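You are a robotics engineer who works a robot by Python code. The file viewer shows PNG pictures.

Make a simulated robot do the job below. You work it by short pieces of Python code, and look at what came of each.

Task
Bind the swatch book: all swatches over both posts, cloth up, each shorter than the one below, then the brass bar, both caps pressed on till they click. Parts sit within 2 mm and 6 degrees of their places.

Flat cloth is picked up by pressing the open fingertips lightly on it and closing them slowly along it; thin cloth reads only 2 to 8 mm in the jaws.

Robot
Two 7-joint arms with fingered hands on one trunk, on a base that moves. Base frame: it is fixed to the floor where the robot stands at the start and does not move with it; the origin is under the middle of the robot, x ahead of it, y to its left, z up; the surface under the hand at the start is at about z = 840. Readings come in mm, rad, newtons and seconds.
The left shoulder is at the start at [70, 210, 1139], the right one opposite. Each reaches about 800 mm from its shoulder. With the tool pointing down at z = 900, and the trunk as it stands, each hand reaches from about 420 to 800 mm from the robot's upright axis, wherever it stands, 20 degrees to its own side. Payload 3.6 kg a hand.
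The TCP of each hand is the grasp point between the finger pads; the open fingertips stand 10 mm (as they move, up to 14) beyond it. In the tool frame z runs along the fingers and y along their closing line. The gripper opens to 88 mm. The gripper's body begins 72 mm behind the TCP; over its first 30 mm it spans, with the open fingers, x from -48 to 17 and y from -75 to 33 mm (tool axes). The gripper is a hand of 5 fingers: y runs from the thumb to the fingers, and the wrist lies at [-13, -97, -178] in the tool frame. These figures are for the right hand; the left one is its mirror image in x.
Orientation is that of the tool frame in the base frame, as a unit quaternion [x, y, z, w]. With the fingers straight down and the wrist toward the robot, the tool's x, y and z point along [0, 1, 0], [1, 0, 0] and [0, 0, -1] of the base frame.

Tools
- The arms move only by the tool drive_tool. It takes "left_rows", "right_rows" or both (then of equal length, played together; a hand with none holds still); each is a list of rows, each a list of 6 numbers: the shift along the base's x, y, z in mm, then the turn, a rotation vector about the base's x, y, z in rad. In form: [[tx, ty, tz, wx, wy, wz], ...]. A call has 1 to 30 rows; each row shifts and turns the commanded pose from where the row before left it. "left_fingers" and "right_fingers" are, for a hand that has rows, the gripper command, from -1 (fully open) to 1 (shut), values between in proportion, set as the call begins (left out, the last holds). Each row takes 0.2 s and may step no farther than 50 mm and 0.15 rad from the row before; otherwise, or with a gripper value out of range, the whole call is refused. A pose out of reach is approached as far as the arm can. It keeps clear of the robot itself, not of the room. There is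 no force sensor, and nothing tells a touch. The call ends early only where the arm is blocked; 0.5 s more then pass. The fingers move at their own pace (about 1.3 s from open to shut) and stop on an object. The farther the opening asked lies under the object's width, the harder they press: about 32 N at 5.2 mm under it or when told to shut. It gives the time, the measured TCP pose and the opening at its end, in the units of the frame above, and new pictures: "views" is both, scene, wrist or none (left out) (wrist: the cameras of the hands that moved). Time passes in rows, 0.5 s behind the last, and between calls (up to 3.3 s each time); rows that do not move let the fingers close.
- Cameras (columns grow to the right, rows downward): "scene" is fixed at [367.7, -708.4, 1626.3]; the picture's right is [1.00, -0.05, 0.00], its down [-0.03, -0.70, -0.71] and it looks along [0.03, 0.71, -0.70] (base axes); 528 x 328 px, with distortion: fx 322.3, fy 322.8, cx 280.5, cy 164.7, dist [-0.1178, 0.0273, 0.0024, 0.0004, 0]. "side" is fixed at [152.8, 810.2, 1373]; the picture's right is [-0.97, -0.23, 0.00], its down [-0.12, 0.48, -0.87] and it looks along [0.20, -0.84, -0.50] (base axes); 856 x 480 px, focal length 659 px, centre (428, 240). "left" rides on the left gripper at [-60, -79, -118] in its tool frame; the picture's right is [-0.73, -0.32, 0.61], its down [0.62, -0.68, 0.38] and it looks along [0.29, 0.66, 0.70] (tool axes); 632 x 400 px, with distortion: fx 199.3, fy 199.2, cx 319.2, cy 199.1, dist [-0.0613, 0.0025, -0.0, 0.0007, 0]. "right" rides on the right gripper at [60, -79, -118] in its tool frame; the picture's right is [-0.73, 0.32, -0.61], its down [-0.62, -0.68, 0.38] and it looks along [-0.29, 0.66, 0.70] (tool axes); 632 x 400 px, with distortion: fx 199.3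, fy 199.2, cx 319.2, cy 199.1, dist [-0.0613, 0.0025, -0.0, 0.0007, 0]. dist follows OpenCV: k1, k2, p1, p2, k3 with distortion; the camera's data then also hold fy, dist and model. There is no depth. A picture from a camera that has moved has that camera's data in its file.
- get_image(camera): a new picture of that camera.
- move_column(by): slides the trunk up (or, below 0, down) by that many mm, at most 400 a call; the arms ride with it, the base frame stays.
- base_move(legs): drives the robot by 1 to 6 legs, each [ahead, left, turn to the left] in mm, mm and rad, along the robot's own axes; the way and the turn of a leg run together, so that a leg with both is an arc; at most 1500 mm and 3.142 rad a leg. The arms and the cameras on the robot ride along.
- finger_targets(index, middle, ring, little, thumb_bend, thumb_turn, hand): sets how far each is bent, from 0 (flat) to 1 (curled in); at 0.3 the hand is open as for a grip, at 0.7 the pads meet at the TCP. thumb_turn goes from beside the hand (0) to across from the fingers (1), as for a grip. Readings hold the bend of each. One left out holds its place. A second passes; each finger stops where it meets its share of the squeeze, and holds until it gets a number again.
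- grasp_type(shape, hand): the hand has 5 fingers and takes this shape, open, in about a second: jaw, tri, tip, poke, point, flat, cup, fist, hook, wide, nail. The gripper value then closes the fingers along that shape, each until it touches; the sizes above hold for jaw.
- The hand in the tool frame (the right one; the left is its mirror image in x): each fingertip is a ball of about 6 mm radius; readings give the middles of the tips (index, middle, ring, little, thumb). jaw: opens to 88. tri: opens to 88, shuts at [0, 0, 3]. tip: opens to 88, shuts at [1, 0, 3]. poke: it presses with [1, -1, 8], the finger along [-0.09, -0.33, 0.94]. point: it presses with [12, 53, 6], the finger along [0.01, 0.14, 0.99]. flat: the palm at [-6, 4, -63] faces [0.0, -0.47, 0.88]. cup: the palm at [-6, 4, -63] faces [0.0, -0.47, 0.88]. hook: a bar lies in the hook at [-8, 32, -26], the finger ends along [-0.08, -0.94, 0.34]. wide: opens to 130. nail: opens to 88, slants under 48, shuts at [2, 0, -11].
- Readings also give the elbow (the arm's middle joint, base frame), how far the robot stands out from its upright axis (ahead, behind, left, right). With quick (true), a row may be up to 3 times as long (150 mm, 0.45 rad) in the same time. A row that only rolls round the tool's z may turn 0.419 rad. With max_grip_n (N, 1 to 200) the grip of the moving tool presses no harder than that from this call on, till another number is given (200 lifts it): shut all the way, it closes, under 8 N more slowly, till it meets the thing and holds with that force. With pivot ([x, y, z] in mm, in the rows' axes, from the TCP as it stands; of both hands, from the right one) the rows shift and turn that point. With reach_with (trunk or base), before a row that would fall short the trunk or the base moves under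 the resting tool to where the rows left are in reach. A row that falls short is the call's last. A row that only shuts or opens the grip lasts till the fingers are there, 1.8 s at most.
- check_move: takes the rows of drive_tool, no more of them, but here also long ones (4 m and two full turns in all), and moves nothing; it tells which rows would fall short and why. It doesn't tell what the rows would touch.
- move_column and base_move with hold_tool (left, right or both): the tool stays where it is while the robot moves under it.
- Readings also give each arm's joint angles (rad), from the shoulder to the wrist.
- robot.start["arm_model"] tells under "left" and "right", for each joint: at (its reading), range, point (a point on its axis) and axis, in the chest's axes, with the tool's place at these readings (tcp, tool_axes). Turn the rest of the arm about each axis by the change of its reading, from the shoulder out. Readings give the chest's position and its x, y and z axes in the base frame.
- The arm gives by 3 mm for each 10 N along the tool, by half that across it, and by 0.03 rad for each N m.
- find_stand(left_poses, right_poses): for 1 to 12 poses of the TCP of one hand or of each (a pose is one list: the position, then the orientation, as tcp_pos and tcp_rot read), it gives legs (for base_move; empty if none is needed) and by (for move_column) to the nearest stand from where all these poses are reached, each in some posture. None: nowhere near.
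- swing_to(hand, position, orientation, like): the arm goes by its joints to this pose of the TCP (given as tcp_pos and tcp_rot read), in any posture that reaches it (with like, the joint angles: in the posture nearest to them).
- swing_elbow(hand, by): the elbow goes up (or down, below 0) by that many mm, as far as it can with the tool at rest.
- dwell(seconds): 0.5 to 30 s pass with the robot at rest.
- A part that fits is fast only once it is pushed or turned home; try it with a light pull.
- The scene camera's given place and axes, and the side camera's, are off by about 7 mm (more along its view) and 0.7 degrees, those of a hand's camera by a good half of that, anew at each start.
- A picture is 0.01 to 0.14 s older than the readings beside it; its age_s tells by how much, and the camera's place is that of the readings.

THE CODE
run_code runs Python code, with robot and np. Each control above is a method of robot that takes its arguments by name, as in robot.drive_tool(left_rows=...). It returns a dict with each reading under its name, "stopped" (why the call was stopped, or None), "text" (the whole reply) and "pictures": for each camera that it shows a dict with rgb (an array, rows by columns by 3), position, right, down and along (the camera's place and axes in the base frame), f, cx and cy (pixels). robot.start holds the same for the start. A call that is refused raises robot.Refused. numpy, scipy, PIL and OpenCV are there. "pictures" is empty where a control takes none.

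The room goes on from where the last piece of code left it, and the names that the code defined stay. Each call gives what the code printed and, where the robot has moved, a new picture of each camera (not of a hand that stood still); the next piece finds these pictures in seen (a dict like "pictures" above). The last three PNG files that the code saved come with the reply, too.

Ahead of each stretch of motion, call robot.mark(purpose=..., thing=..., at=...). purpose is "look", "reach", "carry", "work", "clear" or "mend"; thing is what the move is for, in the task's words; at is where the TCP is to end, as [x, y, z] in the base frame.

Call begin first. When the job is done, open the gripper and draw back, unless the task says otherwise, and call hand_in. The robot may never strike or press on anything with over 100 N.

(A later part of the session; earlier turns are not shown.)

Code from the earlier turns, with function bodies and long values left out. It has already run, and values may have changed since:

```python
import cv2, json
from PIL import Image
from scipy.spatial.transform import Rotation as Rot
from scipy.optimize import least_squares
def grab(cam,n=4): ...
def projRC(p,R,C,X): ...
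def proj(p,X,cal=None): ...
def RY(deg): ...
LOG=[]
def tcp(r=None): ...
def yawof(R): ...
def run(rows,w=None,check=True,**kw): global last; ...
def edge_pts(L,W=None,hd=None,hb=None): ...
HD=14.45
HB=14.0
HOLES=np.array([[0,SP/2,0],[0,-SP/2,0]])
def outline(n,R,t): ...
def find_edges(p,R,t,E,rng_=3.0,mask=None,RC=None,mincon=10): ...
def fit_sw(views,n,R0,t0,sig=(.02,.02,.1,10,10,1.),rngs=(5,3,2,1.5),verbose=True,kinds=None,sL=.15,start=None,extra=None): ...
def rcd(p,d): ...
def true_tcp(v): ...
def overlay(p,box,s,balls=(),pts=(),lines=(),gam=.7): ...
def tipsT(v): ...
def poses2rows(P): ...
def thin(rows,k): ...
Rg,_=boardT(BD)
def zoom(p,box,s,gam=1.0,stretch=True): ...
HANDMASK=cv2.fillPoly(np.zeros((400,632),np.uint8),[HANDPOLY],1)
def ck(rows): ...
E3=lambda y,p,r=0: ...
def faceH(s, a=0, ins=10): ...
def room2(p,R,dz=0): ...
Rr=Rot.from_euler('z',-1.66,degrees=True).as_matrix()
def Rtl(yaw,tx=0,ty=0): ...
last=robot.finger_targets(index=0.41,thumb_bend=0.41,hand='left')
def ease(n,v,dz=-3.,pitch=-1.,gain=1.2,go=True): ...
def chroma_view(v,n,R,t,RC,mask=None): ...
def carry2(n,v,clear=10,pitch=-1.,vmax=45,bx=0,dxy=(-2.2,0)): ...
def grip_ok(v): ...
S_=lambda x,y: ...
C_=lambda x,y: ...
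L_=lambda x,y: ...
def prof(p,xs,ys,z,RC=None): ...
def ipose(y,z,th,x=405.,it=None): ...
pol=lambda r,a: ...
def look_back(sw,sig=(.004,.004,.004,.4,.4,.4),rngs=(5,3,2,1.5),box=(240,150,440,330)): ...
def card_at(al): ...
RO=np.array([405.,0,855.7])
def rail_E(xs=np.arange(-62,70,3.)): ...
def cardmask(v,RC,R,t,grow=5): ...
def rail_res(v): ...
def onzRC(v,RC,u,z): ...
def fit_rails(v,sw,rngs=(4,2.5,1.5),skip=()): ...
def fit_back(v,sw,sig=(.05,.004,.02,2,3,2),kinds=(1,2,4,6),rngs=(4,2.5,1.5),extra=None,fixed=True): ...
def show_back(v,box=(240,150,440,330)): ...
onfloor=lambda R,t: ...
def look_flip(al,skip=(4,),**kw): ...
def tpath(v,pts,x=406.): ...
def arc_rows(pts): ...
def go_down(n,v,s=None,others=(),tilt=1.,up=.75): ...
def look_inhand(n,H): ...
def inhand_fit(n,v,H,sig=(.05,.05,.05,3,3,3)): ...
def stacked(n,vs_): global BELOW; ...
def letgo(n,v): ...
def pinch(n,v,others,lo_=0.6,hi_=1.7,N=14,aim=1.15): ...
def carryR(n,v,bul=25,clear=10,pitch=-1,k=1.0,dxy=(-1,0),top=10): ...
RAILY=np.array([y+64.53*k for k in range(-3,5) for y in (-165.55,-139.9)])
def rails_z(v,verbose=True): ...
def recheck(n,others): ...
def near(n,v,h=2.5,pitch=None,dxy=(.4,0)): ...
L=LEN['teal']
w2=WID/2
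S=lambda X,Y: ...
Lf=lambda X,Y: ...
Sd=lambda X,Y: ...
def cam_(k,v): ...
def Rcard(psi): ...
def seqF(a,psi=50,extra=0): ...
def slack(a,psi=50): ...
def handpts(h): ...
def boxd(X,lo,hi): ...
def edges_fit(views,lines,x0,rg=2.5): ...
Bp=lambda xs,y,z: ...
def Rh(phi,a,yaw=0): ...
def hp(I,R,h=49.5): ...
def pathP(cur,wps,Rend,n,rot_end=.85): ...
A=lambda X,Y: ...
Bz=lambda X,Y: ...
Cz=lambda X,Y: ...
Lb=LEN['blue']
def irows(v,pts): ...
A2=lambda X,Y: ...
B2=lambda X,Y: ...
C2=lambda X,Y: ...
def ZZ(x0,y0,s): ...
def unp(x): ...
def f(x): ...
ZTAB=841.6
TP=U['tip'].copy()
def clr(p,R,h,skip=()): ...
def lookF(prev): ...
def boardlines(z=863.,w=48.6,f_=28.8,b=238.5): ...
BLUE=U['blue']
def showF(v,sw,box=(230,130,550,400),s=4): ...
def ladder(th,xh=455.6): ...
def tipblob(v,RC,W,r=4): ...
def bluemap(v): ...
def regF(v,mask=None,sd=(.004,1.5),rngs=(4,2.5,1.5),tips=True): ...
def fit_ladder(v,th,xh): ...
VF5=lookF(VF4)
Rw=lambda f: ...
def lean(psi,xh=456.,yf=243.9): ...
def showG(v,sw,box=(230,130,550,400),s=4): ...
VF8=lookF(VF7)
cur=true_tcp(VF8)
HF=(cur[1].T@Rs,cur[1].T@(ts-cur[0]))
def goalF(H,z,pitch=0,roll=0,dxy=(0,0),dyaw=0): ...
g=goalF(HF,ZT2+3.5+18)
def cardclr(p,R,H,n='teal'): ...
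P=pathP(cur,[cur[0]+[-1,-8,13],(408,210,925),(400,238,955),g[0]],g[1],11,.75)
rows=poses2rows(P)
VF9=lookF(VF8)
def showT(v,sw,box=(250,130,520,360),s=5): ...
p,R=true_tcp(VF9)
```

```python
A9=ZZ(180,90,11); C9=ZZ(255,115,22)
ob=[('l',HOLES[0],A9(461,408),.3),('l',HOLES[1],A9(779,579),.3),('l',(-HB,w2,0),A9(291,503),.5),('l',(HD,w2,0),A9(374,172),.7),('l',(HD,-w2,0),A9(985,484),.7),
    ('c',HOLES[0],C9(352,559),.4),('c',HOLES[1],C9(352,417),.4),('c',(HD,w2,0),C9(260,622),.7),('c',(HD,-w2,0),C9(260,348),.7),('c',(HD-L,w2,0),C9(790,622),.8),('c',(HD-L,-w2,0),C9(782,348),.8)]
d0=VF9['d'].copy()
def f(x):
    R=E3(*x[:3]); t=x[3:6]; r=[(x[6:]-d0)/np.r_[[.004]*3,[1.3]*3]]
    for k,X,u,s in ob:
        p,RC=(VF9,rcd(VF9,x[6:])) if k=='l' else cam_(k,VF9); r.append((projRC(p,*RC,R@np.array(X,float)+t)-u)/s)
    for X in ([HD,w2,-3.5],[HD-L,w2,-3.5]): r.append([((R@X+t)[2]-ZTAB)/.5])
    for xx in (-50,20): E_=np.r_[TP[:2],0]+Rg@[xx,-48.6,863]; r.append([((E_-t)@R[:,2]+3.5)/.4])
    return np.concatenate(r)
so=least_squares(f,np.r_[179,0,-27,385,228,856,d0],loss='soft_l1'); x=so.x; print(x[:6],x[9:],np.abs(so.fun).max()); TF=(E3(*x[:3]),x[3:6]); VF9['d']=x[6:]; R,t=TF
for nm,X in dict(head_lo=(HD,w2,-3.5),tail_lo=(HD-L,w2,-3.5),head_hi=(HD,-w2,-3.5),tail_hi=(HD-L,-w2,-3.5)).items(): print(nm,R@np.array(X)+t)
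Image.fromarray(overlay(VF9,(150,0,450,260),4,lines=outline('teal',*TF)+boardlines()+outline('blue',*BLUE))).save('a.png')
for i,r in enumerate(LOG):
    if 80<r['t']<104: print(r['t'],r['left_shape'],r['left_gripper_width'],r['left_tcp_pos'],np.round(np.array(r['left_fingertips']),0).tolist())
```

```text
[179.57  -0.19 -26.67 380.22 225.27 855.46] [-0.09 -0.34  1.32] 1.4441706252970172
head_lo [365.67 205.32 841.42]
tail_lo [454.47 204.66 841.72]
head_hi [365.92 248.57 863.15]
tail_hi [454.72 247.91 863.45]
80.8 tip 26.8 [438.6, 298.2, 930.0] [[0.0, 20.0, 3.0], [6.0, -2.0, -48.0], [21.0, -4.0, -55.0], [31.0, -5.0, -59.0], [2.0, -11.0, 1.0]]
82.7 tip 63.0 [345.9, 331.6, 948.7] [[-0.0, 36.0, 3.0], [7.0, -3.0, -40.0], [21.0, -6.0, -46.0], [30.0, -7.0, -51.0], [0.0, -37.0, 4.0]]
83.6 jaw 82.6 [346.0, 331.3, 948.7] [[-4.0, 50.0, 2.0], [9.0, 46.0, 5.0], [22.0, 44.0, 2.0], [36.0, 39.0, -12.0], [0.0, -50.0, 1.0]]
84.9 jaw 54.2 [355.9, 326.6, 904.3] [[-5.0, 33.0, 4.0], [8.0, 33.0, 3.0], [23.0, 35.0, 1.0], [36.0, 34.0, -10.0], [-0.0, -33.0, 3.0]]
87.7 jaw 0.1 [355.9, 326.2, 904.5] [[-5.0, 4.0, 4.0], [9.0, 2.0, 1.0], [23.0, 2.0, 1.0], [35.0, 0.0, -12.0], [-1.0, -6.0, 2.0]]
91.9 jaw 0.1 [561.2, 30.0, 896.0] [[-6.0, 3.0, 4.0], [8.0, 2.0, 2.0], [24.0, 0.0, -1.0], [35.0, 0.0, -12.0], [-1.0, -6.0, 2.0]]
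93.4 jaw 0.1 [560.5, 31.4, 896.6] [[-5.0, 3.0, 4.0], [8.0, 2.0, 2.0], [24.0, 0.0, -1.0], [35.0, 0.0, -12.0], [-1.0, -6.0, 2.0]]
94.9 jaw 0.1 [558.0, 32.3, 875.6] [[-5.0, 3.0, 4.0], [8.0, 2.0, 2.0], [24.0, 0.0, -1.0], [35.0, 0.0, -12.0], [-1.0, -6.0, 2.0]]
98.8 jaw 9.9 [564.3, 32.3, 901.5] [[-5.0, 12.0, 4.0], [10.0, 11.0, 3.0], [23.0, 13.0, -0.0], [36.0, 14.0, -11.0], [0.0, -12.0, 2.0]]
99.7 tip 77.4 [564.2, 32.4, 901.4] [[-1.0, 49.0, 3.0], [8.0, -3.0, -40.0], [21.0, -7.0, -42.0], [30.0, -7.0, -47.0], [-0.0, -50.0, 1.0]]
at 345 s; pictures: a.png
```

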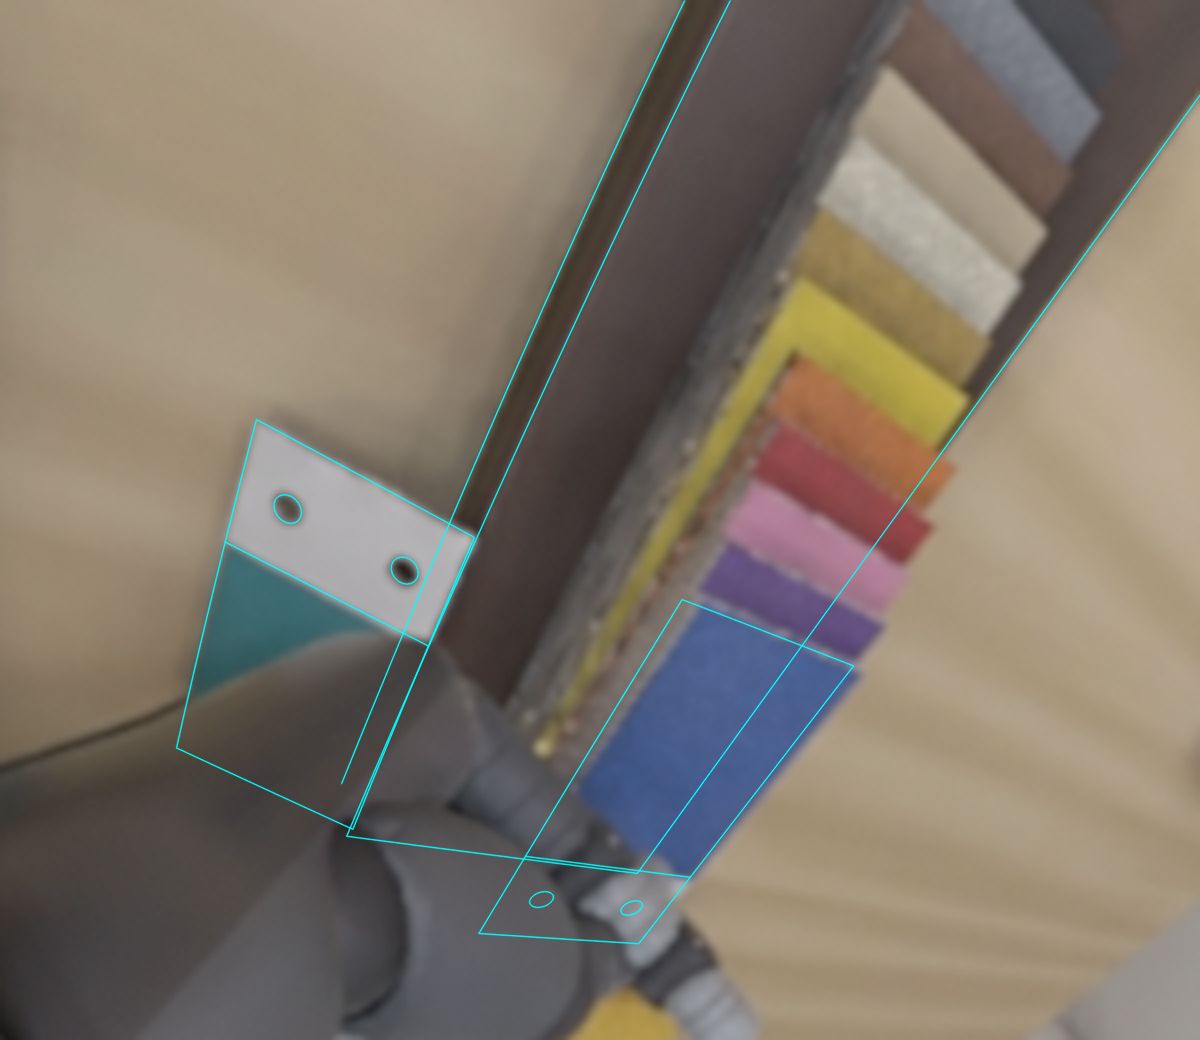

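```python
def f2(x):
    r=f(x); return r[:-2]
so=least_squares(f2,x,loss='soft_l1'); y=so.x; R,t=E3(*y[:3]),y[3:6]; print(y[:6],np.sqrt(np.diag(np.linalg.inv(so.jac.T@so.jac)))[:6]); print('upper lower corner',R@[-30,-w2,-3.5]+t,'board',Bp([-23],-48.6,863)[0]+[0,.95,0])
Cp=np.array(last['chest position'])
c=TF[0]@[-30,0,-1.75]+TF[1]; nrm_=TF[0][:,2]
for nm,yaw in (('pick yaw0',0),('pick yaw180',180)):
    R=Rot.from_euler('x',27,degrees=True).as_matrix()@RY(yaw); print(nm,room2(c,R))
for yaw in (0,180): print('place',yaw,room2(np.array([403,295,936.]),RY(yaw)))
print('face +90',room2(np.array([405,245,882.]),Rot.from_euler('x',15,degrees=True).as_matrix()@RY(90)))
```

```text
[180.06  -0.02 -27.58 380.15 224.84 855.89] [0.85 0.44 1.86 0.78 1.15 0.74]
upper lower corner [410.13 247.94 864.01] board [409.51 247.76 863.  ]
pick yaw0 ['k1 psi -0.96..0.09 best 0.36 q [ 1.   1.7 -2.1  2.2 -0.1 -1.   1.6] el [ 204.  295. 1252.]', 'k3 psi -3.14..3.05 best 0.36 q [-0.6  0.3  0.6  2.2  0.1 -1.  -0.1] el [ 22. 131. 998.]']
pick yaw180 ['k2 psi 0.70..1.92 best 0.36 q [ 1.4 -0.   2.2  1.6  0.8  1.  -0.6] el [ 423.  -88. 1178.]', 'k3 psi 0.79..1.92 best 0.36 q [ 1.4 -0.   2.2  1.6 -2.3 -1.   2.6] el [ 423.  -88. 1178.]']
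place 0 ['k0 psi -2.01..0.79 best 0.46 q [ 0.5  2.1 -1.6  2.   1.8  0.1 -0. ] el [ 159.  280. 1365.]', 'k1 psi -2.01..0.79 best 0.44 q [ 0.8  2.1 -1.7  2.   0.2 -0.   1.5] el [ 126.  288. 1344.]', 'k2 psi -2.44..1.05 best 0.53 q [2.4 0.9 2.  2.  1.9 0.9 0.4] el [ 333.  191. 1381.]', 'k3 psi -2.44..1.05 best 0.37 q [ 2.3  0.8  2.1  2.  -1.2 -1.  -2.6] el [ 362.  168. 1365.]']
place 180 ['k0 psi -0.61..0.44 best 0.28 q [-0.8  2.2 -0.5  1.5 -0.5  1.1 -0.3] el [ 355.  187. 1349.]', 'k1 psi -0.35..0.09 best 0.16 q [-0.8  2.2 -0.5  1.5  2.6 -1.1  2.8] el [ 355.  187. 1349.]', 'k2 psi 0.09..1.40 best 0.31 q [ 1.8  0.5  2.2  1.5  0.4  1.1 -1. ] el [ 430.   67. 1300.]', 'k3 psi 0.09..1.40 best 0.25 q [ 1.7  0.4  2.2  1.5 -2.5 -1.2  2.1] el [ 437.   48. 1277.]']
face +90 ['k0 psi -0.52..0.00 best 0.11 q [-1.   2.1 -0.1  2.1 -2.2  1.3 -0. ] el [ 358.  201. 1303.]', 'k1 psi -0.09..0.00 best 0.00 q [-1.1  2.4 -0.2  2.1  1.  -1.  -3. ] el [ 402.  132. 1320.]', 'k2 psi 0.79..2.97 best 0.17 q [ 1.6 -0.1  2.4  2.1 -2.6  0.2  1.3] el [ 424. -108. 1226.]', 'k3 psi 0.79..2.97 best 0.23 q [ 1.5 -0.1  2.3  2.1  0.2 -0.2 -1.5] el [ 418. -122. 1211.]']
at 345 s; pictures: none, as the robot has not moved
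```

```python
cur=true_tcp(VF9); Rp=Rot.from_euler('x',27,degrees=True).as_matrix()@RY(-.3); c=TF[0]@[-30,0,-1.75]+TF[1]; pp=c-Rp[:,2]*1.6
def slerp(a,b,f): return Rot.from_rotvec(Rot.from_matrix(b@a.T).as_rotvec()*f).as_matrix()@a
A_=[cur,(np.array([402,235,945.]),slerp(cur[1],Rp,.4)),(np.array([408,205,910.]),slerp(cur[1],Rp,.85)),(pp-Rp[:,2]*20,Rp),(pp,Rp),(pp-Rp[:,2]*25,Rp)]
print('angle',np.degrees(np.linalg.norm(Rot.from_matrix(Rp@cur[1].T).as_rotvec())),ck(poses2rows(A_)))
for via in ((405,215),(380,215),(440,200)):
    B_=A_+[(np.array([*via,915.]),Rtl(45,10,0)),(np.array([via[0],via[1]+10,945.]),RY(90)),(np.array([400,250,952.]),RY(135)),(np.array([403,295,950.]),RY(179)),(np.array([403,295,925.]),RY(179))]
    print(via,ck(poses2rows(B_))[:260])
    B_=A_+[(np.array([*via,915.]),Rtl(-45,10,0)),(np.array([via[0],via[1]+10,945.]),RY(-90)),(np.array([400,250,952.]),RY(-135)),(np.array([403,295,950.]),RY(-181)),(np.array([403,295,925.]),RY(-181))]
    print(via,'neg',ck(poses2rows(B_))[:260])
print(RAILY,RO,Rr[:,0])
# fingertip places against the opening, from the log
T=np.array([[r['left_gripper_width']]+list(r['left_fingertips'][0])+list(r['left_fingertips'][4]) for r in LOG if r['left_shape']=='tip'])
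T=np.unique(T,axis=0); D_=T[:,2]-T[:,5]
for lo,hi in ((50,58),(58,62),(62,68),(68,76),(76,90),(90,110)):
    m=(D_>lo)&(D_<=hi); print(lo,hi,m.sum(),T[m].mean(0).round(1),T[m].std(0).round(1))
```

```text
angle 116.36834124005559 OK
(405, 215) OK
(405, 215) neg OK
(380, 215) OK
(380, 215) neg OK
(440, 200) OK
(440, 200) neg OK
[-359.14 -333.49 -294.61 -268.96 -230.08 -204.43 -165.55 -139.9  -101.02  -75.37  -36.49  -10.84   28.04   53.69   92.57  118.22] [405.    0.  855.7] [ 1.   -0.03 -0.  ]
50 58 55 [ 40.8  -0.4  27.    3.2   0.1 -27.7   2.5] [1.2 1.  1.1 0.6 0.9 1.  0.6]
58 62 2 [ 46.3   0.   29.7   2.8   0.4 -29.6   3.9] [1.1 0.  0.5 0.2 0.5 0.2 0.1]
62 68 32 [ 53.5  -0.1  32.2   3.6   0.  -33.2   2.9] [1.7 0.4 0.8 0.6 0.4 0.8 0.5]
68 76 6 [ 58.7   0.   34.8   3.    0.2 -35.5   3. ] [3.  0.2 0.8 0.4 0.2 1.2 0.5]
code312:15: RuntimeWarning: Mean of empty slice.
  m=(D_>lo)&(D_<=hi); print(lo,hi,m.sum(),T[m].mean(0).round(1),T[m].std(0).round(1))
numpy/_core/_methods.py:136: RuntimeWarning: invalid value encountered in divide
  ret = um.true_divide(
numpy/_core/_methods.py:222: RuntimeWarning: Degrees of freedom <= 0 for slice
  ret = _var(a, axis=axis, dtype=dtype, out=out, ddof=ddof,
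numpy/_core/_methods.py:180: RuntimeWarning: invalid value encountered in divide
  arrmean = um.true_divide(arrmean, div, out=arrmean,
numpy/_core/_methods.py:211: RuntimeWarning: invalid value encountered in divide
  ret = um.true_divide(
76 90 0 [nan nan nan nan nan nan nan] [nan nan nan nan nan nan nan]
90 110 5 [ 81.2  -0.2  48.7   2.4  -0.2 -50.1   0.8] [3.7 0.5 1.3 0.5 0.1 0.2 0.3]
at 345 s; pictures: scene, side
```

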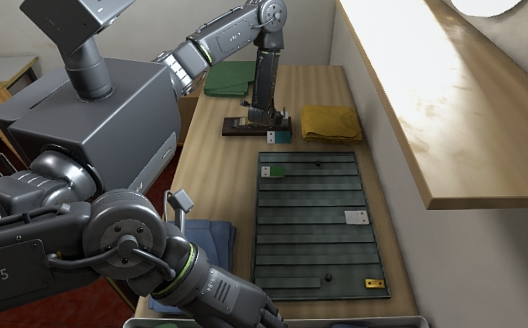

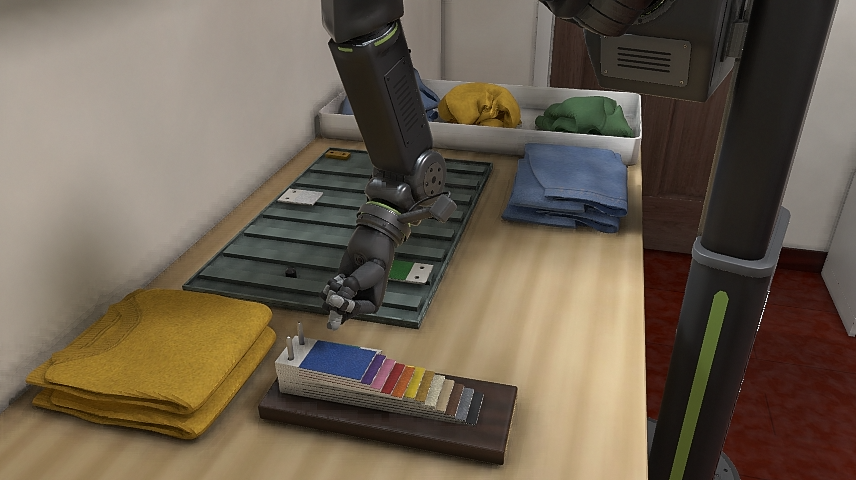

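```python
ps=robot.start['pictures']; print(ps.keys())
s0=dict(ps['side']); s0['name']='side'; s0['avg']=s0['rgb'].astype(np.float32)
u=proj(s0,np.array(robot.start['left_tcp_pos'])); print(u,robot.start['left_tcp_pos'],robot.start['left_tcp_rot'])
x0,y0=int(max(u[0]-110,0)),int(max(u[1]-130,0))
Image.fromarray(zoom(s0,(x0,y0,x0+220,y0+170),6,.7)).save('a.png')
cands=[(k,round(yawof(tcp(v['r'])[1])),v['r']['left_gripper_width']) for k,v in globals().items() if isinstance(v,dict) and 'r' in v and 'vs' in v and isinstance(v['r'],dict)]
print([c for c in cands if abs(abs(c[1])-90)>15])
```

```text
dict_keys(['scene', 'right', 'left', 'side'])
[238.75 142.77] [548.5, 149.7, 1083.0] [0.707, 0.707, -0.001, -0.001]
[('VR8', -63, 61.8), ('VR9', -63, 61.8), ('VR10', -63, 39.6), ('VR11', -66, 41.0), ('VR12', -67, 37.6), ('VR18', -113, 82.6), ('VR19', -113, 54.2), ('VR20', -113, 0.1), ('VF9', -110, 0.1)]
at 345 s; pictures: a.png
```

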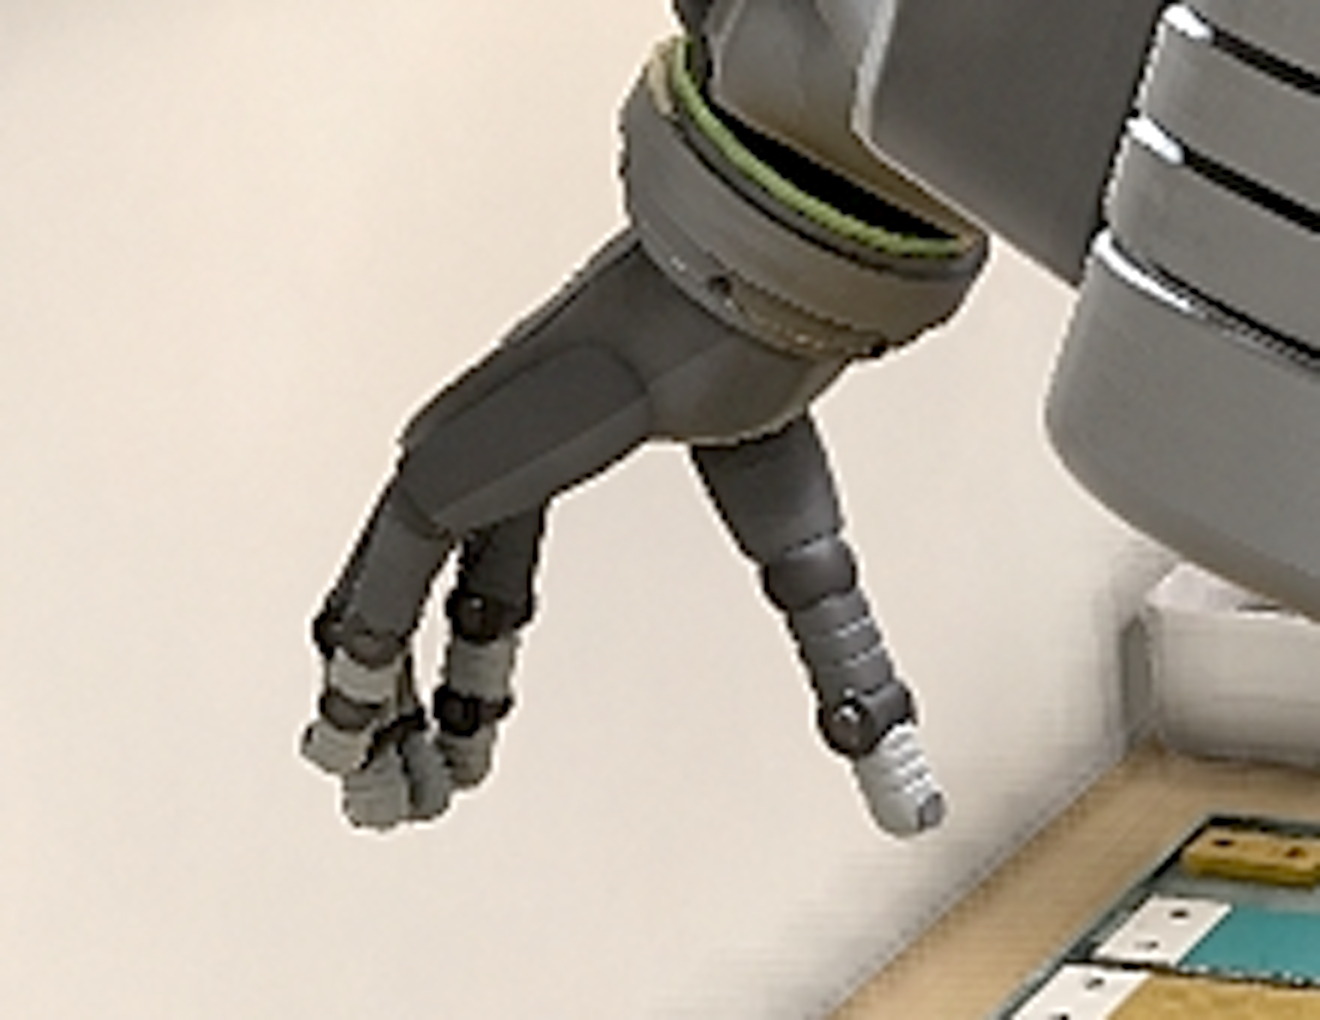

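```python
cur=true_tcp(VF9); RP=Rh(49,7,5); IM=np.array([2,49,2.5])
gH=(np.array([410,190,860.])-RP@IM,RP)
P=pathP(cur,[(399,252,952),(405,226,930),gH[0]],RP,8,.85); rows=poses2rows(P)
for p,R in P: print(p.round(),(p+R@IM).round(),clr(p,R,50)[:2])
print(np.abs(np.array(rows)[:,3:]).max())
R90=RY(90-1.2)
seq=[gH,(np.array([410,190,848.])-RP@IM,RP),(np.array([410,237,848.])-RP@IM,RP),(np.array([410,215,915.]),slerp(RP,RY(-70),.6)),(np.array([412,215,925.]),RY(-30)),(np.array([415,225,925.]),RY(30)),(np.array([418,232,915.]),R90),(np.array([418,232,883.]),R90),(np.array([418,222,925.]),R90)]
Hn=faceH(38,0,9); gF=goalF(Hn,950)
seq+=[(np.array([412,205,935.]),RY(30)),(np.array([408,205,940.]),Rtl(-30,10,0)),(np.array([402,220,948.]),Rh(45,0,15)),gF,(gF[0]+[0,0,-28],gF[1]),(gF[0]+[0,-25,-28],gF[1])]
print(ck(thin(rows,2)+poses2rows(seq)))
```

```text
[396. 285. 952.] [398. 288. 903.] [('index-stack', -7.4), ('curl-stack', 17.5)]
[396. 277. 952.] [399. 275. 903.] [('index-stack', -6.3), ('index-post', 28.3)]
[398. 261. 952.] [400. 254. 903.] [('index-stack', 10.9), ('index-board', 33.3)]
[400. 248. 951.] [402. 235. 904.] [('index-stack', 30.0), ('index-board', 35.5)]
[403. 234. 942.] [405. 216. 896.] [('index-board', 38.5), ('index-table', 47.2)]
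[405. 226. 929.] [408. 203. 885.] [('index-table', 36.5), ('index-board', 43.2)]
[406. 222. 915.] [409. 195. 874.] [('index-table', 25.3), ('thumb-post', 37.5)]
[406. 220. 904.] [410. 190. 866.] [('index-table', 17.0), ('thumb-stack', 32.0)]
[406. 220. 898.] [410. 190. 860.] [('index-table', 11.2), ('thumb-stack', 26.9)]
0.10931457233573218
left hand would fall short: row 10, 11, 12, 13, 18 (row 10: joint 2, 5 at its end (1 is at the shoulder); short by 11.0 mm and 0.89 rad; another posture of the arm reaches the last pose; with reach_with the robot looks for a place from which the rows are in reach)
at 345 s; pictures: scene, side
```

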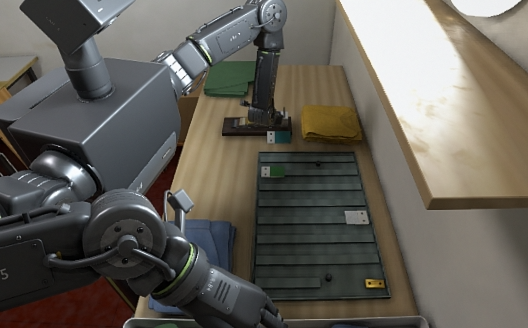

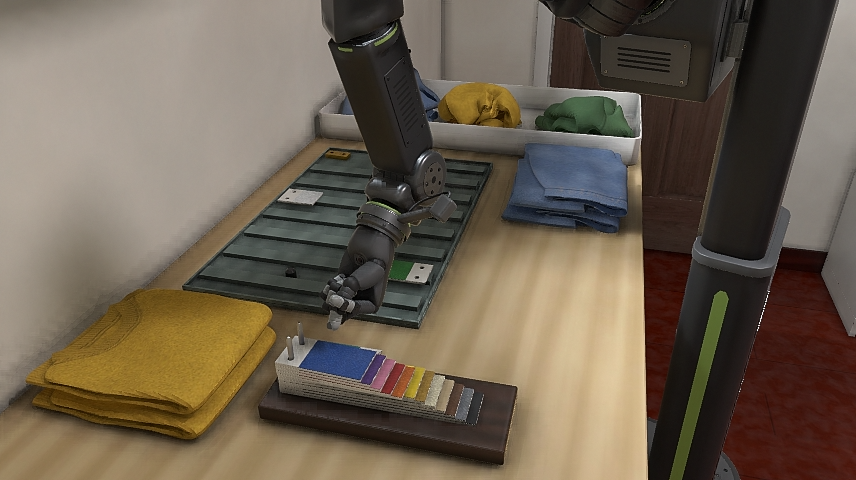

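```python
import re
def short(t): 
    if t=='OK': return t
    m=re.search(r'row ([\d, ]+) \(row \d+: (.*?) at its end',t); return (m.group(1).strip()+' '+m.group(2)) if m else t[:90]
base=thin(rows,3); head=[gH,(np.array([410,237,848.])-RP@IM,RP)]
pin=[(np.array([418,232,915.]),R90),(np.array([418,232,883.]),R90)]
def route(vias): return [(np.array(v[:3],float),Rtl(v[3],*v[4:])) for v in vias]
tests={
 'pos near':[(410,215,915,-70,20,0),(412,215,925,-30,0,0),(415,225,925,30,0,0)],
 'pos far':[(420,200,915,-80,0,0),(470,170,930,-40,0,0),(470,170,930,0,0,0),(450,190,930,45,0,0)],
 'pos tilt-':[(410,205,920,-80,0,0),(412,200,925,-30,-10,0),(415,200,925,30,-10,0)],
 'pos tilty+':[(410,205,920,-80,0,0),(412,200,925,-30,0,15),(415,200,925,30,0,15)],
 'pos tilty-':[(410,205,920,-80,0,0),(412,200,925,-30,0,-15),(415,200,925,30,0,-15)],
 'pos tilt+':[(410,205,920,-70,40,0),(412,200,925,-20,35,0),(415,200,925,30,25,0)],
 'pos inner':[(400,205,920,-80,0,0),(380,200,925,-30,0,0),(380,200,925,30,0,0)],
 'neg':[(410,205,920,-100,30,0),(410,200,930,-140,10,0),(410,200,930,-180,0,0),(412,210,930,-225,0,0)],
 'neg tilt':[(410,205,920,-110,40,0),(410,200,930,-150,20,-20),(410,200,930,-190,0,-15),(412,210,930,-230,0,-10)]}
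for k,v_ in tests.items(): print(k,short(ck(base+poses2rows(head+route(v_)+pin))),'of',len(base)+len(head+v_+pin)-1)
print(room2(*pin[1]))
for r in LOG:
    p,R=tcp(r)
    if abs(yawof(R)-90)<15 and p[2]>925: print(r['t'],p.round(),np.round(r['left_joint angles'],2))
```

```text
pos near 8, 9 joint 2, 5 of 9
pos far 8, 9, 10 joint 2, 5 of 10
pos tilt- 8, 9 joint 2, 5 of 9
pos tilty+ 7, 8, 9 joint 2, 5 of 9
pos tilty- 8, 9 joint 5 of 9
pos tilt+ OK of 9
pos inner 8, 9 joint 2, 5 of 9
neg OK of 10
neg tilt OK of 10
['k0 psi -0.96..0.09 best 0.37 q [-0.8  2.1 -0.3  2.1 -2.2  1.  -0.2] el [ 335.  214. 1334.]', 'k1 psi -0.96..0.09 best 0.21 q [-0.6  1.9 -0.3  2.1  0.9 -1.2  2.8] el [ 294.  253. 1305.]', 'k2 psi 0.52..2.62 best 0.30 q [ 1.6 -0.1  2.3  2.1  2.4  0.4  2.6] el [ 428.  -98. 1235.]', 'k3 psi 0.52..2.62 best 0.30 q [ 1.6 -0.1  2.3  2.1 -0.8 -0.4 -0.6] el [ 428.  -98. 1235.]']
37.9 [428. 298. 945.] [ 0.9   1.85 -1.51  2.04  0.87 -1.37  2.32]
39.1 [425. 299. 942.] [ 0.59  1.79 -1.22  1.94  1.   -1.41  2.22]
40.4 [426. 295. 943.] [-0.17  1.84 -0.57  1.86  1.18 -1.4   2.21]
41.7 [425. 295. 931.] [-0.34  1.83 -0.43  1.83  1.19 -1.4   2.19]
45.8 [425. 295. 958.] [-0.46  2.08 -0.46  1.87  1.37 -1.2   2.23]
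151.3 [360. 297. 951.] [ 0.46  2.07 -1.35  2.24  0.83 -1.12  2.57]
152.6 [357. 297. 929.] [ 0.45  2.   -1.38  2.21  0.78 -1.12  2.62]
154.2 [357. 297. 929.] [ 0.45  2.   -1.38  2.21  0.78 -1.12  2.62]
204.1 [374. 299. 951.] [ 0.68  2.   -1.44  2.19  0.85 -1.25  2.43]
205.9 [373. 299. 929.] [ 0.66  1.95 -1.47  2.16  0.82 -1.24  2.49]
207.4 [373. 298. 928.] [ 0.66  1.95 -1.47  2.16  0.82 -1.24  2.49]
275.4 [392. 300. 951.] [ 0.72  1.93 -1.4   2.11  0.93 -1.34  2.33]
276.4 [389. 298. 942.] [ 0.64  1.93 -1.36  2.11  0.93 -1.31  2.37]
277.5 [388. 299. 928.] [ 0.56  1.9  -1.34  2.09  0.9  -1.27  2.41]
279.1 [388. 299. 928.] [ 0.56  1.9  -1.34  2.09  0.9  -1.27  2.41]
at 345 s; pictures: scene, side
```

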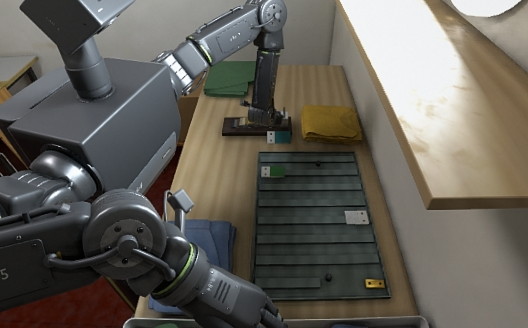

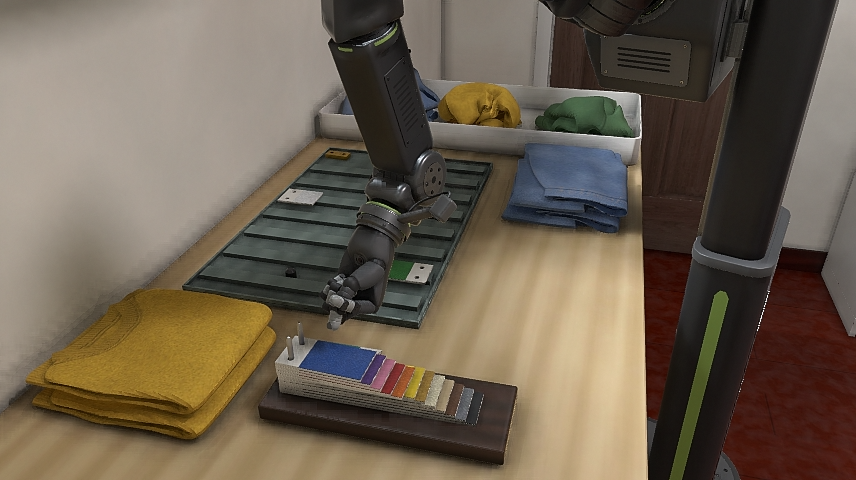

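```python
there=route([(410,205,920,-70,40,0),(412,200,925,-20,35,0),(415,200,925,30,25,0)])
for a in (0,8):
    R90a=Rot.from_euler('y',a,degrees=True).as_matrix()@R90
    pin=[(np.array([418,232,915.]),R90a),(np.array([418,232,883.]),R90a)]
    Hn=faceH(38,a,9); gF=goalF(Hn,950)
    back=[(np.array([418,222,920.]),R90a)]+route([(412,200,935,30,28,0),(408,200,940,-25,45,0),(402,215,948,-65,65,0)])+[gF,(gF[0]+[0,0,-28],gF[1]),(gF[0]+[0,-25,-28],gF[1])]
    rr=base+poses2rows(head+there+pin+back); print(a,short(ck(rr)),len(rr),np.degrees(np.linalg.norm(np.array(rr)[:,3:],axis=1).sum()))
```

```text
0 OK 16 432.4429431294614
8 OK 16 432.2240339314401
at 345 s; pictures: scene, side
```

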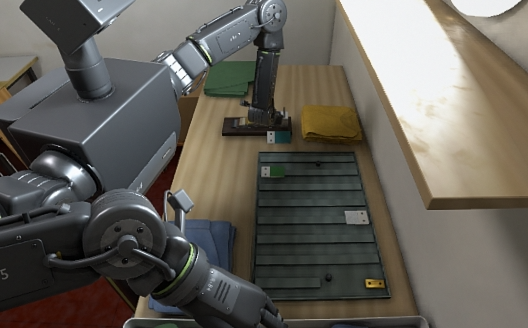

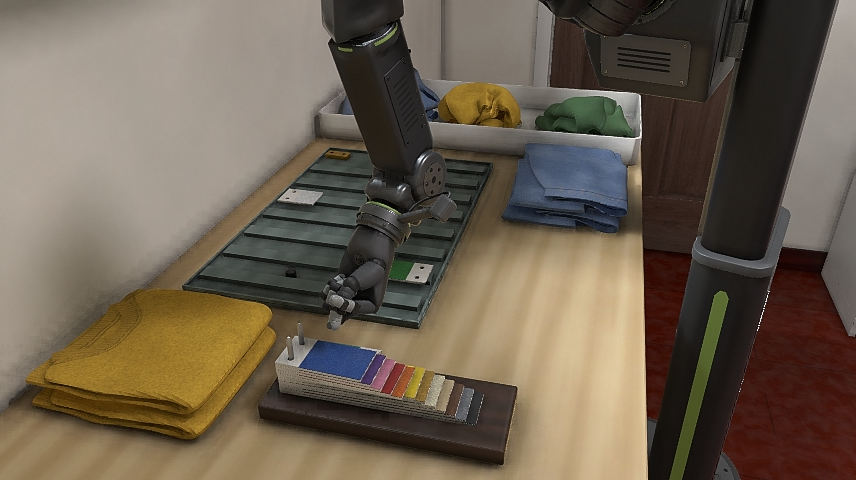

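```python
P=pathP(cur,[(399,250,957),(405,224,932),gH[0]],RP,8,.85); rows=poses2rows(P)
robot.mark(purpose='mend',thing='teal swatch',at=[float(x) for x in gH[0]])
run(rows,w=88); print(last['left_fingertips'])
last=robot.grasp_type(shape='tri',hand='left'); LOG.append(last); print(last['t'],last['left_tcp_pos'],last['left_fingertips'],last['left_gripper_width'])
VH1=lookF(VF5)
showG(VH1,TF)
```

```text
t 346.6 None [406.2 221.3 898.6] yaw -89.12 tilt [49.19 -4.58] w 76.2 q [-0.59  2.15 -0.51  2.11  1.06 -0.5  -0.26] el [ 322.  212. 1365.] chest 1247.9
[[0.7, 49.8, 0.7], [7.7, -3.1, -38.6], [21.7, -5.9, -46.2], [29.5, -7.3, -51.8], [0.1, -49.9, 1.3]]
347.6 [406.0, 221.2, 898.7] [[-7.0, 49.6, 2.4], [8.0, 46.6, 2.3], [21.7, -5.9, -46.2], [29.5, -7.3, -51.8], [0.1, -49.9, 1.3]] 78.1
[406.62 221.83 898.04] [-0.65 -1.47  1.53] tips [[401.4, 190.4, 859.6], [403.9, 253.5, 936.8]]
at 349 s; pictures: scene, left, side, a.png, b.png
```

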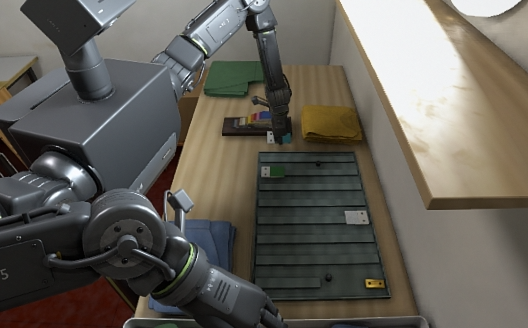

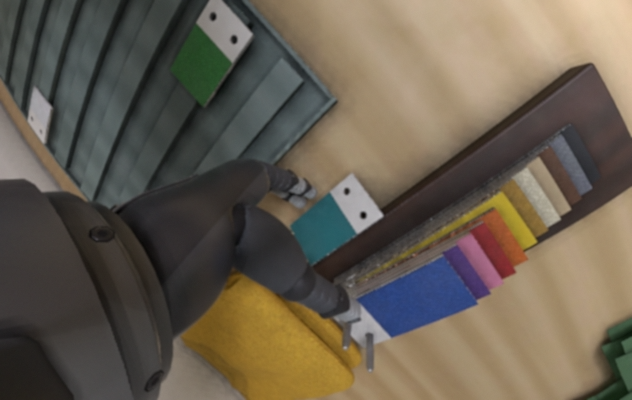

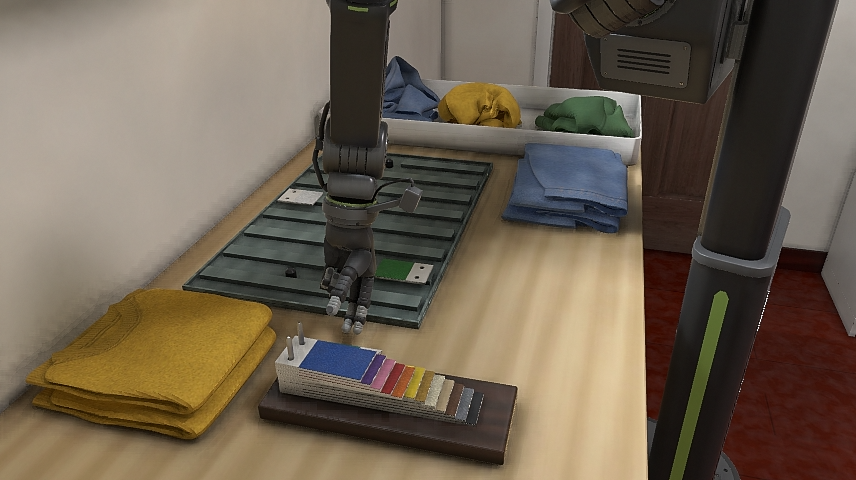

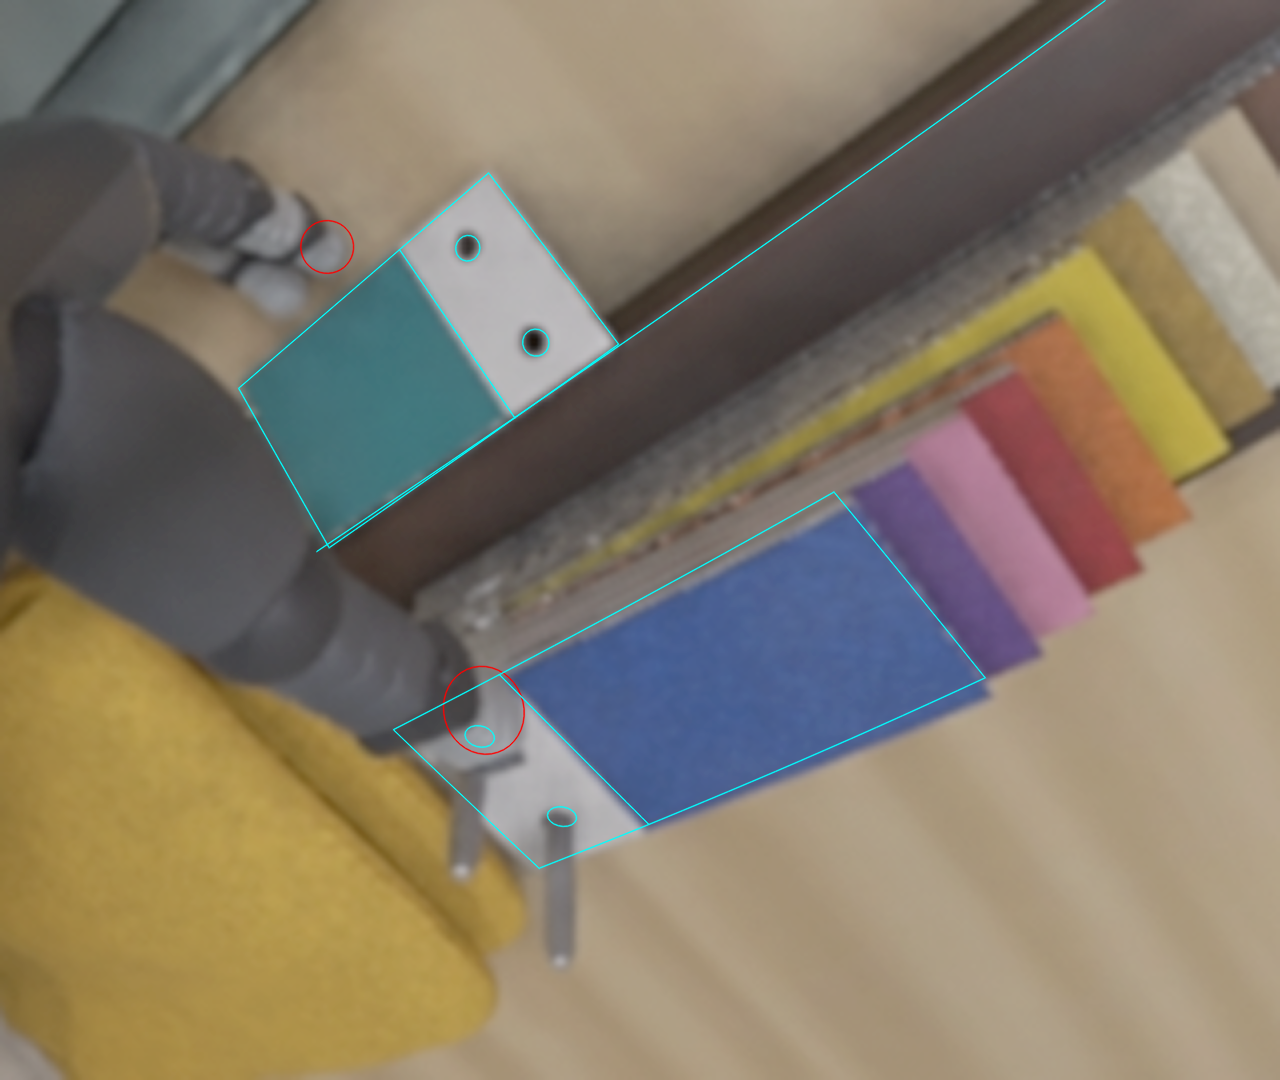

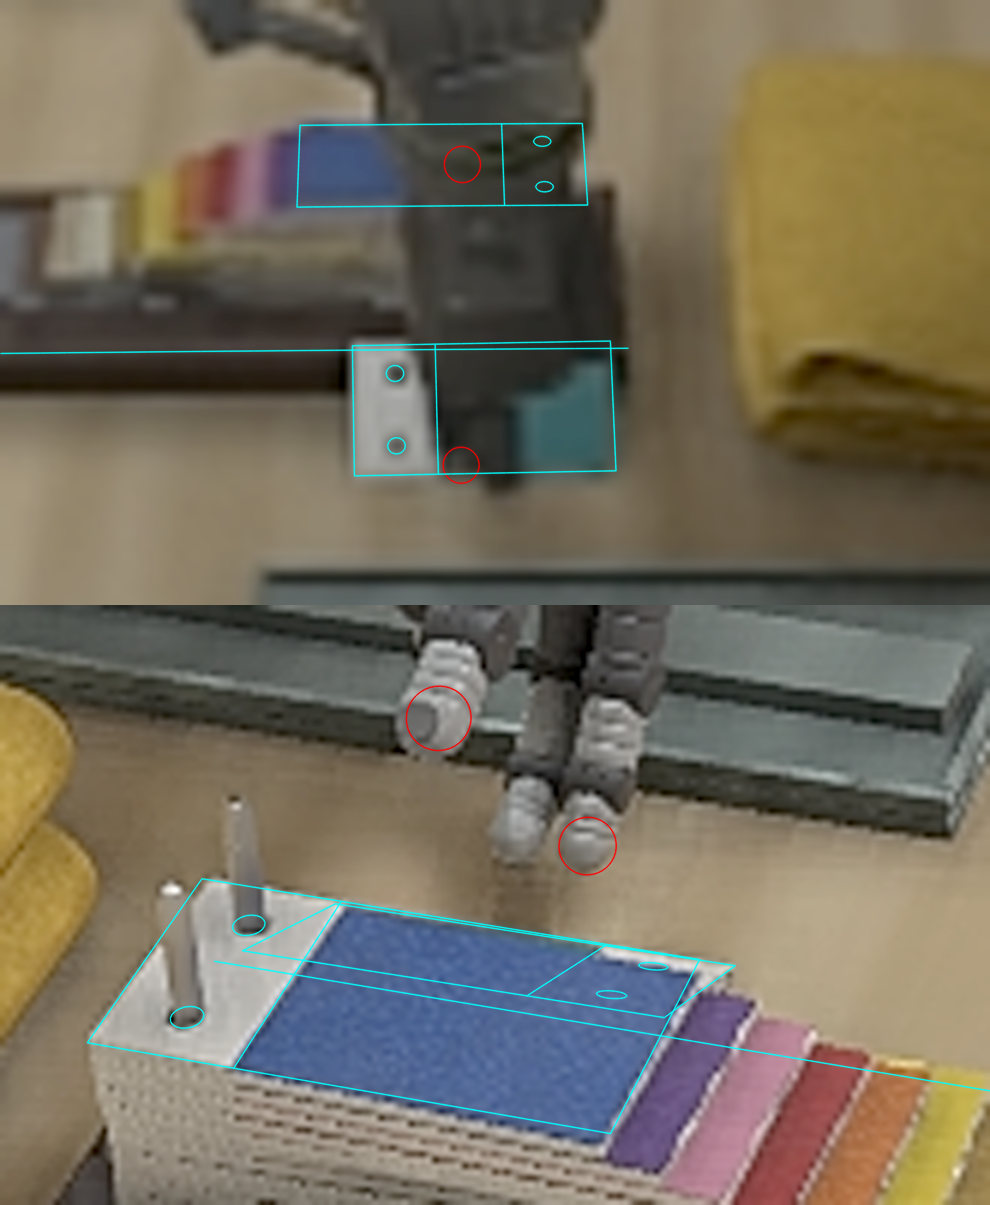

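```python
def regF2(v,sd=(.004,1.5),rngs=(6,4,2.5,1.5),mask=None,free=True):
    global BLUE
    d0=v['d'].copy(); sg=np.r_[[sd[0]]*3,[sd[1]]*3,.04 if free else 1e-4,.3 if free else .01,.3 if free else .01]; x0=np.r_[d0,0,0,0]; x=x0.copy(); m=HANDMASK.copy().astype(np.uint8) if mask is None else mask.copy().astype(np.uint8)
    for X in tipsT(v)[[0,1,4]]: cv2.circle(m,tuple(int(c) for c in projRC(v,*rcd(v,d0),X)),15,1,-1)
    q=bluemap(v); E=edge_pts(Lb); E=E[np.isin(E[:,4],(0,1,3,4))]; B0=BLUE
    bp=lambda x:(Rot.from_rotvec([0,0,x[6]]).as_matrix()@B0[0],B0[1]+[x[7],x[8],0])
    for rg in rngs:
        RC=rcd(v,x[:6]); uv,nn,con,nr=find_edges(q,*bp(x),E,rg,m,RC,25); u2,_,c2,_=find_edges(v,*bp(x),E,rg,m,RC,10); uv[E[:,4]==4]=u2[E[:,4]==4]
        ok=np.isfinite(uv[:,0]); X=np.c_[E[ok,:2],np.zeros(ok.sum())]; s=np.where(E[ok,4]==4,1.6,.9)
        tb=[(TP+Rg@h,tipblob(v,RC,TP+Rg@h)) for h in HOLES]; tb=[a for a in tb if a[1] is not None and not m[int(a[1][1]),int(a[1][0])]]
        def f(x):
            RC=rcd(v,x[:6]); R,t=bp(x); r=np.concatenate([((projRC(v,*RC,X@R.T+t)-uv[ok])*nn[ok]).sum(1)/s]+[(projRC(v,*RC,W)-u)/.3 for W,u in tb]); return np.r_[(x-x0)/sg,np.sign(r)*1.5*np.sqrt(np.log1p((r/1.5)**2))]
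        so=least_squares(f,x,x_scale=np.maximum(sg,.002)); x=so.x
    v['d']=x[:6].copy(); BLUE=bp(x); print('reg',np.degrees(x[:3]).round(2),x[3:6].round(2),'n',ok.sum(),len(tb),'tcp',true_tcp(v)[0].round(1),'blue yaw %.2f'%np.degrees(np.arctan2(BLUE[0][1,0],BLUE[0][0,0])),BLUE[1].round(2))
regF2(VH1); RC=rcd(VH1,VH1['d'])
m=HANDMASK.copy().astype(np.uint8)
for X in tipsT(VH1)[[0,1]]: cv2.circle(m,tuple(int(c) for c in projRC(VH1,*RC,X)),8,1,-1)
onT=lambda R,t:[((R@X+t)[2]-ZTAB)/.6 for X in ([HD,w2,-3.5],[HD-L,w2,-3.5])]
R,t=fit_sw([(VH1,m,RC)],'teal',*TF,sig=(.04,.02,.03,2,2,2),rngs=(3,2,1.5),extra=onT); TF=(R,t)
print('foot',R@[-30,w2,-3.5]+t,'upper lower corner',R@[-30,-w2,-3.5]+t,'tips',tipsT(VH1)[[0,1,4]].round(1).tolist())
Image.fromarray(np.hstack([zoom(VH1,(345,185,415,245),10,.6),overlay(VH1,(345,185,415,245),10,lines=outline('teal',R,t)+boardlines()+[np.linspace(R@[HD,-w2,-3.5]+t,R@[HD,w2,-3.5]+t,5)])])).save('a.png')
```

```text
reg [0.79 0.06 0.15] [-0.78 -1.    0.67] n 79 2 tcp [405.8 220.8 898.7] blue yaw -3.86 [432.96 296.54 905.65]
teal t [379.95 224.76 856.41] yaw 179.31 head up -0.14 roll -29.54 sd [1.01 0.45 0.36 0.19 0.23 0.55] n [(81, 2)] med 0.17
foot [409.75 205.07 841.5 ] upper lower corner [410.2  247.18 865.37] tips [[401.3, 191.0, 858.6], [416.1, 192.5, 862.2], [403.8, 253.8, 936.1]]
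at 349 s; pictures: a.png
```

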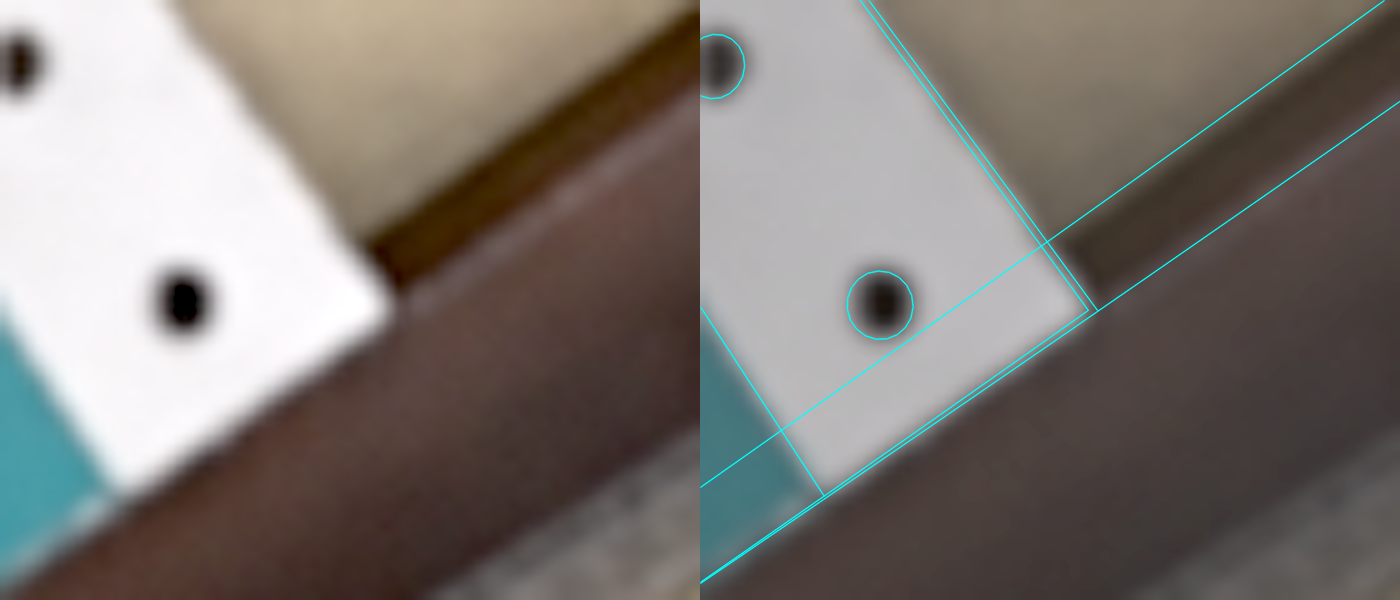

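```python
run([[3,1,-5,0,0,0],[2.5,2.5,-4,0,0,0],[.5,4,-.5,0,0,0],[0,5,0,0,0,0],[0,5,0,0,0,0],[0,5,0,0,0,0],[0,3.5,0,0,0,0]]); print(last['left_fingertips'])
VH2=lookF(VH1); regF2(VH2,free=False,rngs=(4,2.5,1.5))
def ladderR(th,xh=380.):
    R,t=ladder(th,xh); return R@np.diag([-1,-1,1.]),t
def fit_ladderR(v,th,xh):
    x=np.array([th,xh,0,0.]); RC=rcd(v,v['d']); m=HANDMASK.copy().astype(np.uint8)
    for X in tipsT(v)[[0,1]]: cv2.circle(m,tuple(int(c) for c in projRC(v,*RC,X)),10,1,-1)
    def pose(x): R,t=ladderR(x[0],x[1]); dR=Rot.from_rotvec(R[:,2]*np.radians(x[2])).as_matrix(); c=t+R@[-30,0,0]; return dR@R,dR@(t-c)+c+[0,x[3],0]
    E=edge_pts(L); E=E[~np.isin(E[:,4],(6,))]
    for rg in (5,3,2,1.5):
        uv,nn,con,nr=find_edges(v,*pose(x),E,rg,m,RC,10); ok=np.isfinite(uv[:,0]); X=np.c_[E[ok,:2],np.zeros(ok.sum())]
        def f(x): R,t=pose(x); return np.r_[((projRC(v,*RC,X@R.T+t)-uv[ok])*nn[ok]).sum(1)/.5,x[2]/2,x[3]/.7]
        x=least_squares(f,x,loss='soft_l1').x
    R,t=pose(x); T=tipsT(v); print('ladder th,xh,spin,dy',x.round(1),ok.sum(),'tips',T[[0,1,4]].round(1).tolist(),'in card',((T[:2]-t)@R).round(1).tolist()); v['sw']=(R,t); return x
fit_ladderR(VH2,41,380); showG(VH2,VH2['sw'])
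```

```text
t 352.7 None [411.9 246.1 889.2] yaw -89.24 tilt [49.08 -4.76] w 79.5 q [-0.63  2.14 -0.53  2.03  1.1  -0.43 -0.33] el [ 324.  213. 1359.] chest 1247.9
[[-7.0, 49.6, 2.4], [8.0, 50.6, 2.7], [21.7, -5.9, -46.2], [29.5, -7.3, -51.8], [0.1, -49.9, 1.3]]
[412.   245.92 887.6 ] [-0.44 -0.41  1.64] tips [[407.0, 215.6, 849.2], [409.5, 278.6, 926.6]]
reg [ 0.86 -0.03  0.28] [-0.06 -0.07  1.02] n 68 2 tcp [411.9 245.8 888.6] blue yaw -3.86 [432.96 296.54 905.65]
ladder th,xh,spin,dy [ 39.3 382.3   0.7  -0. ] 66 tips [[407.5, 216.0, 848.5], [422.5, 215.2, 848.8], [409.8, 278.9, 926.0]] in card [[-26.6, 24.1, 5.4], [-41.6, 24.5, 5.9]]
at 354 s; pictures: scene, left, side, a.png, b.png
```

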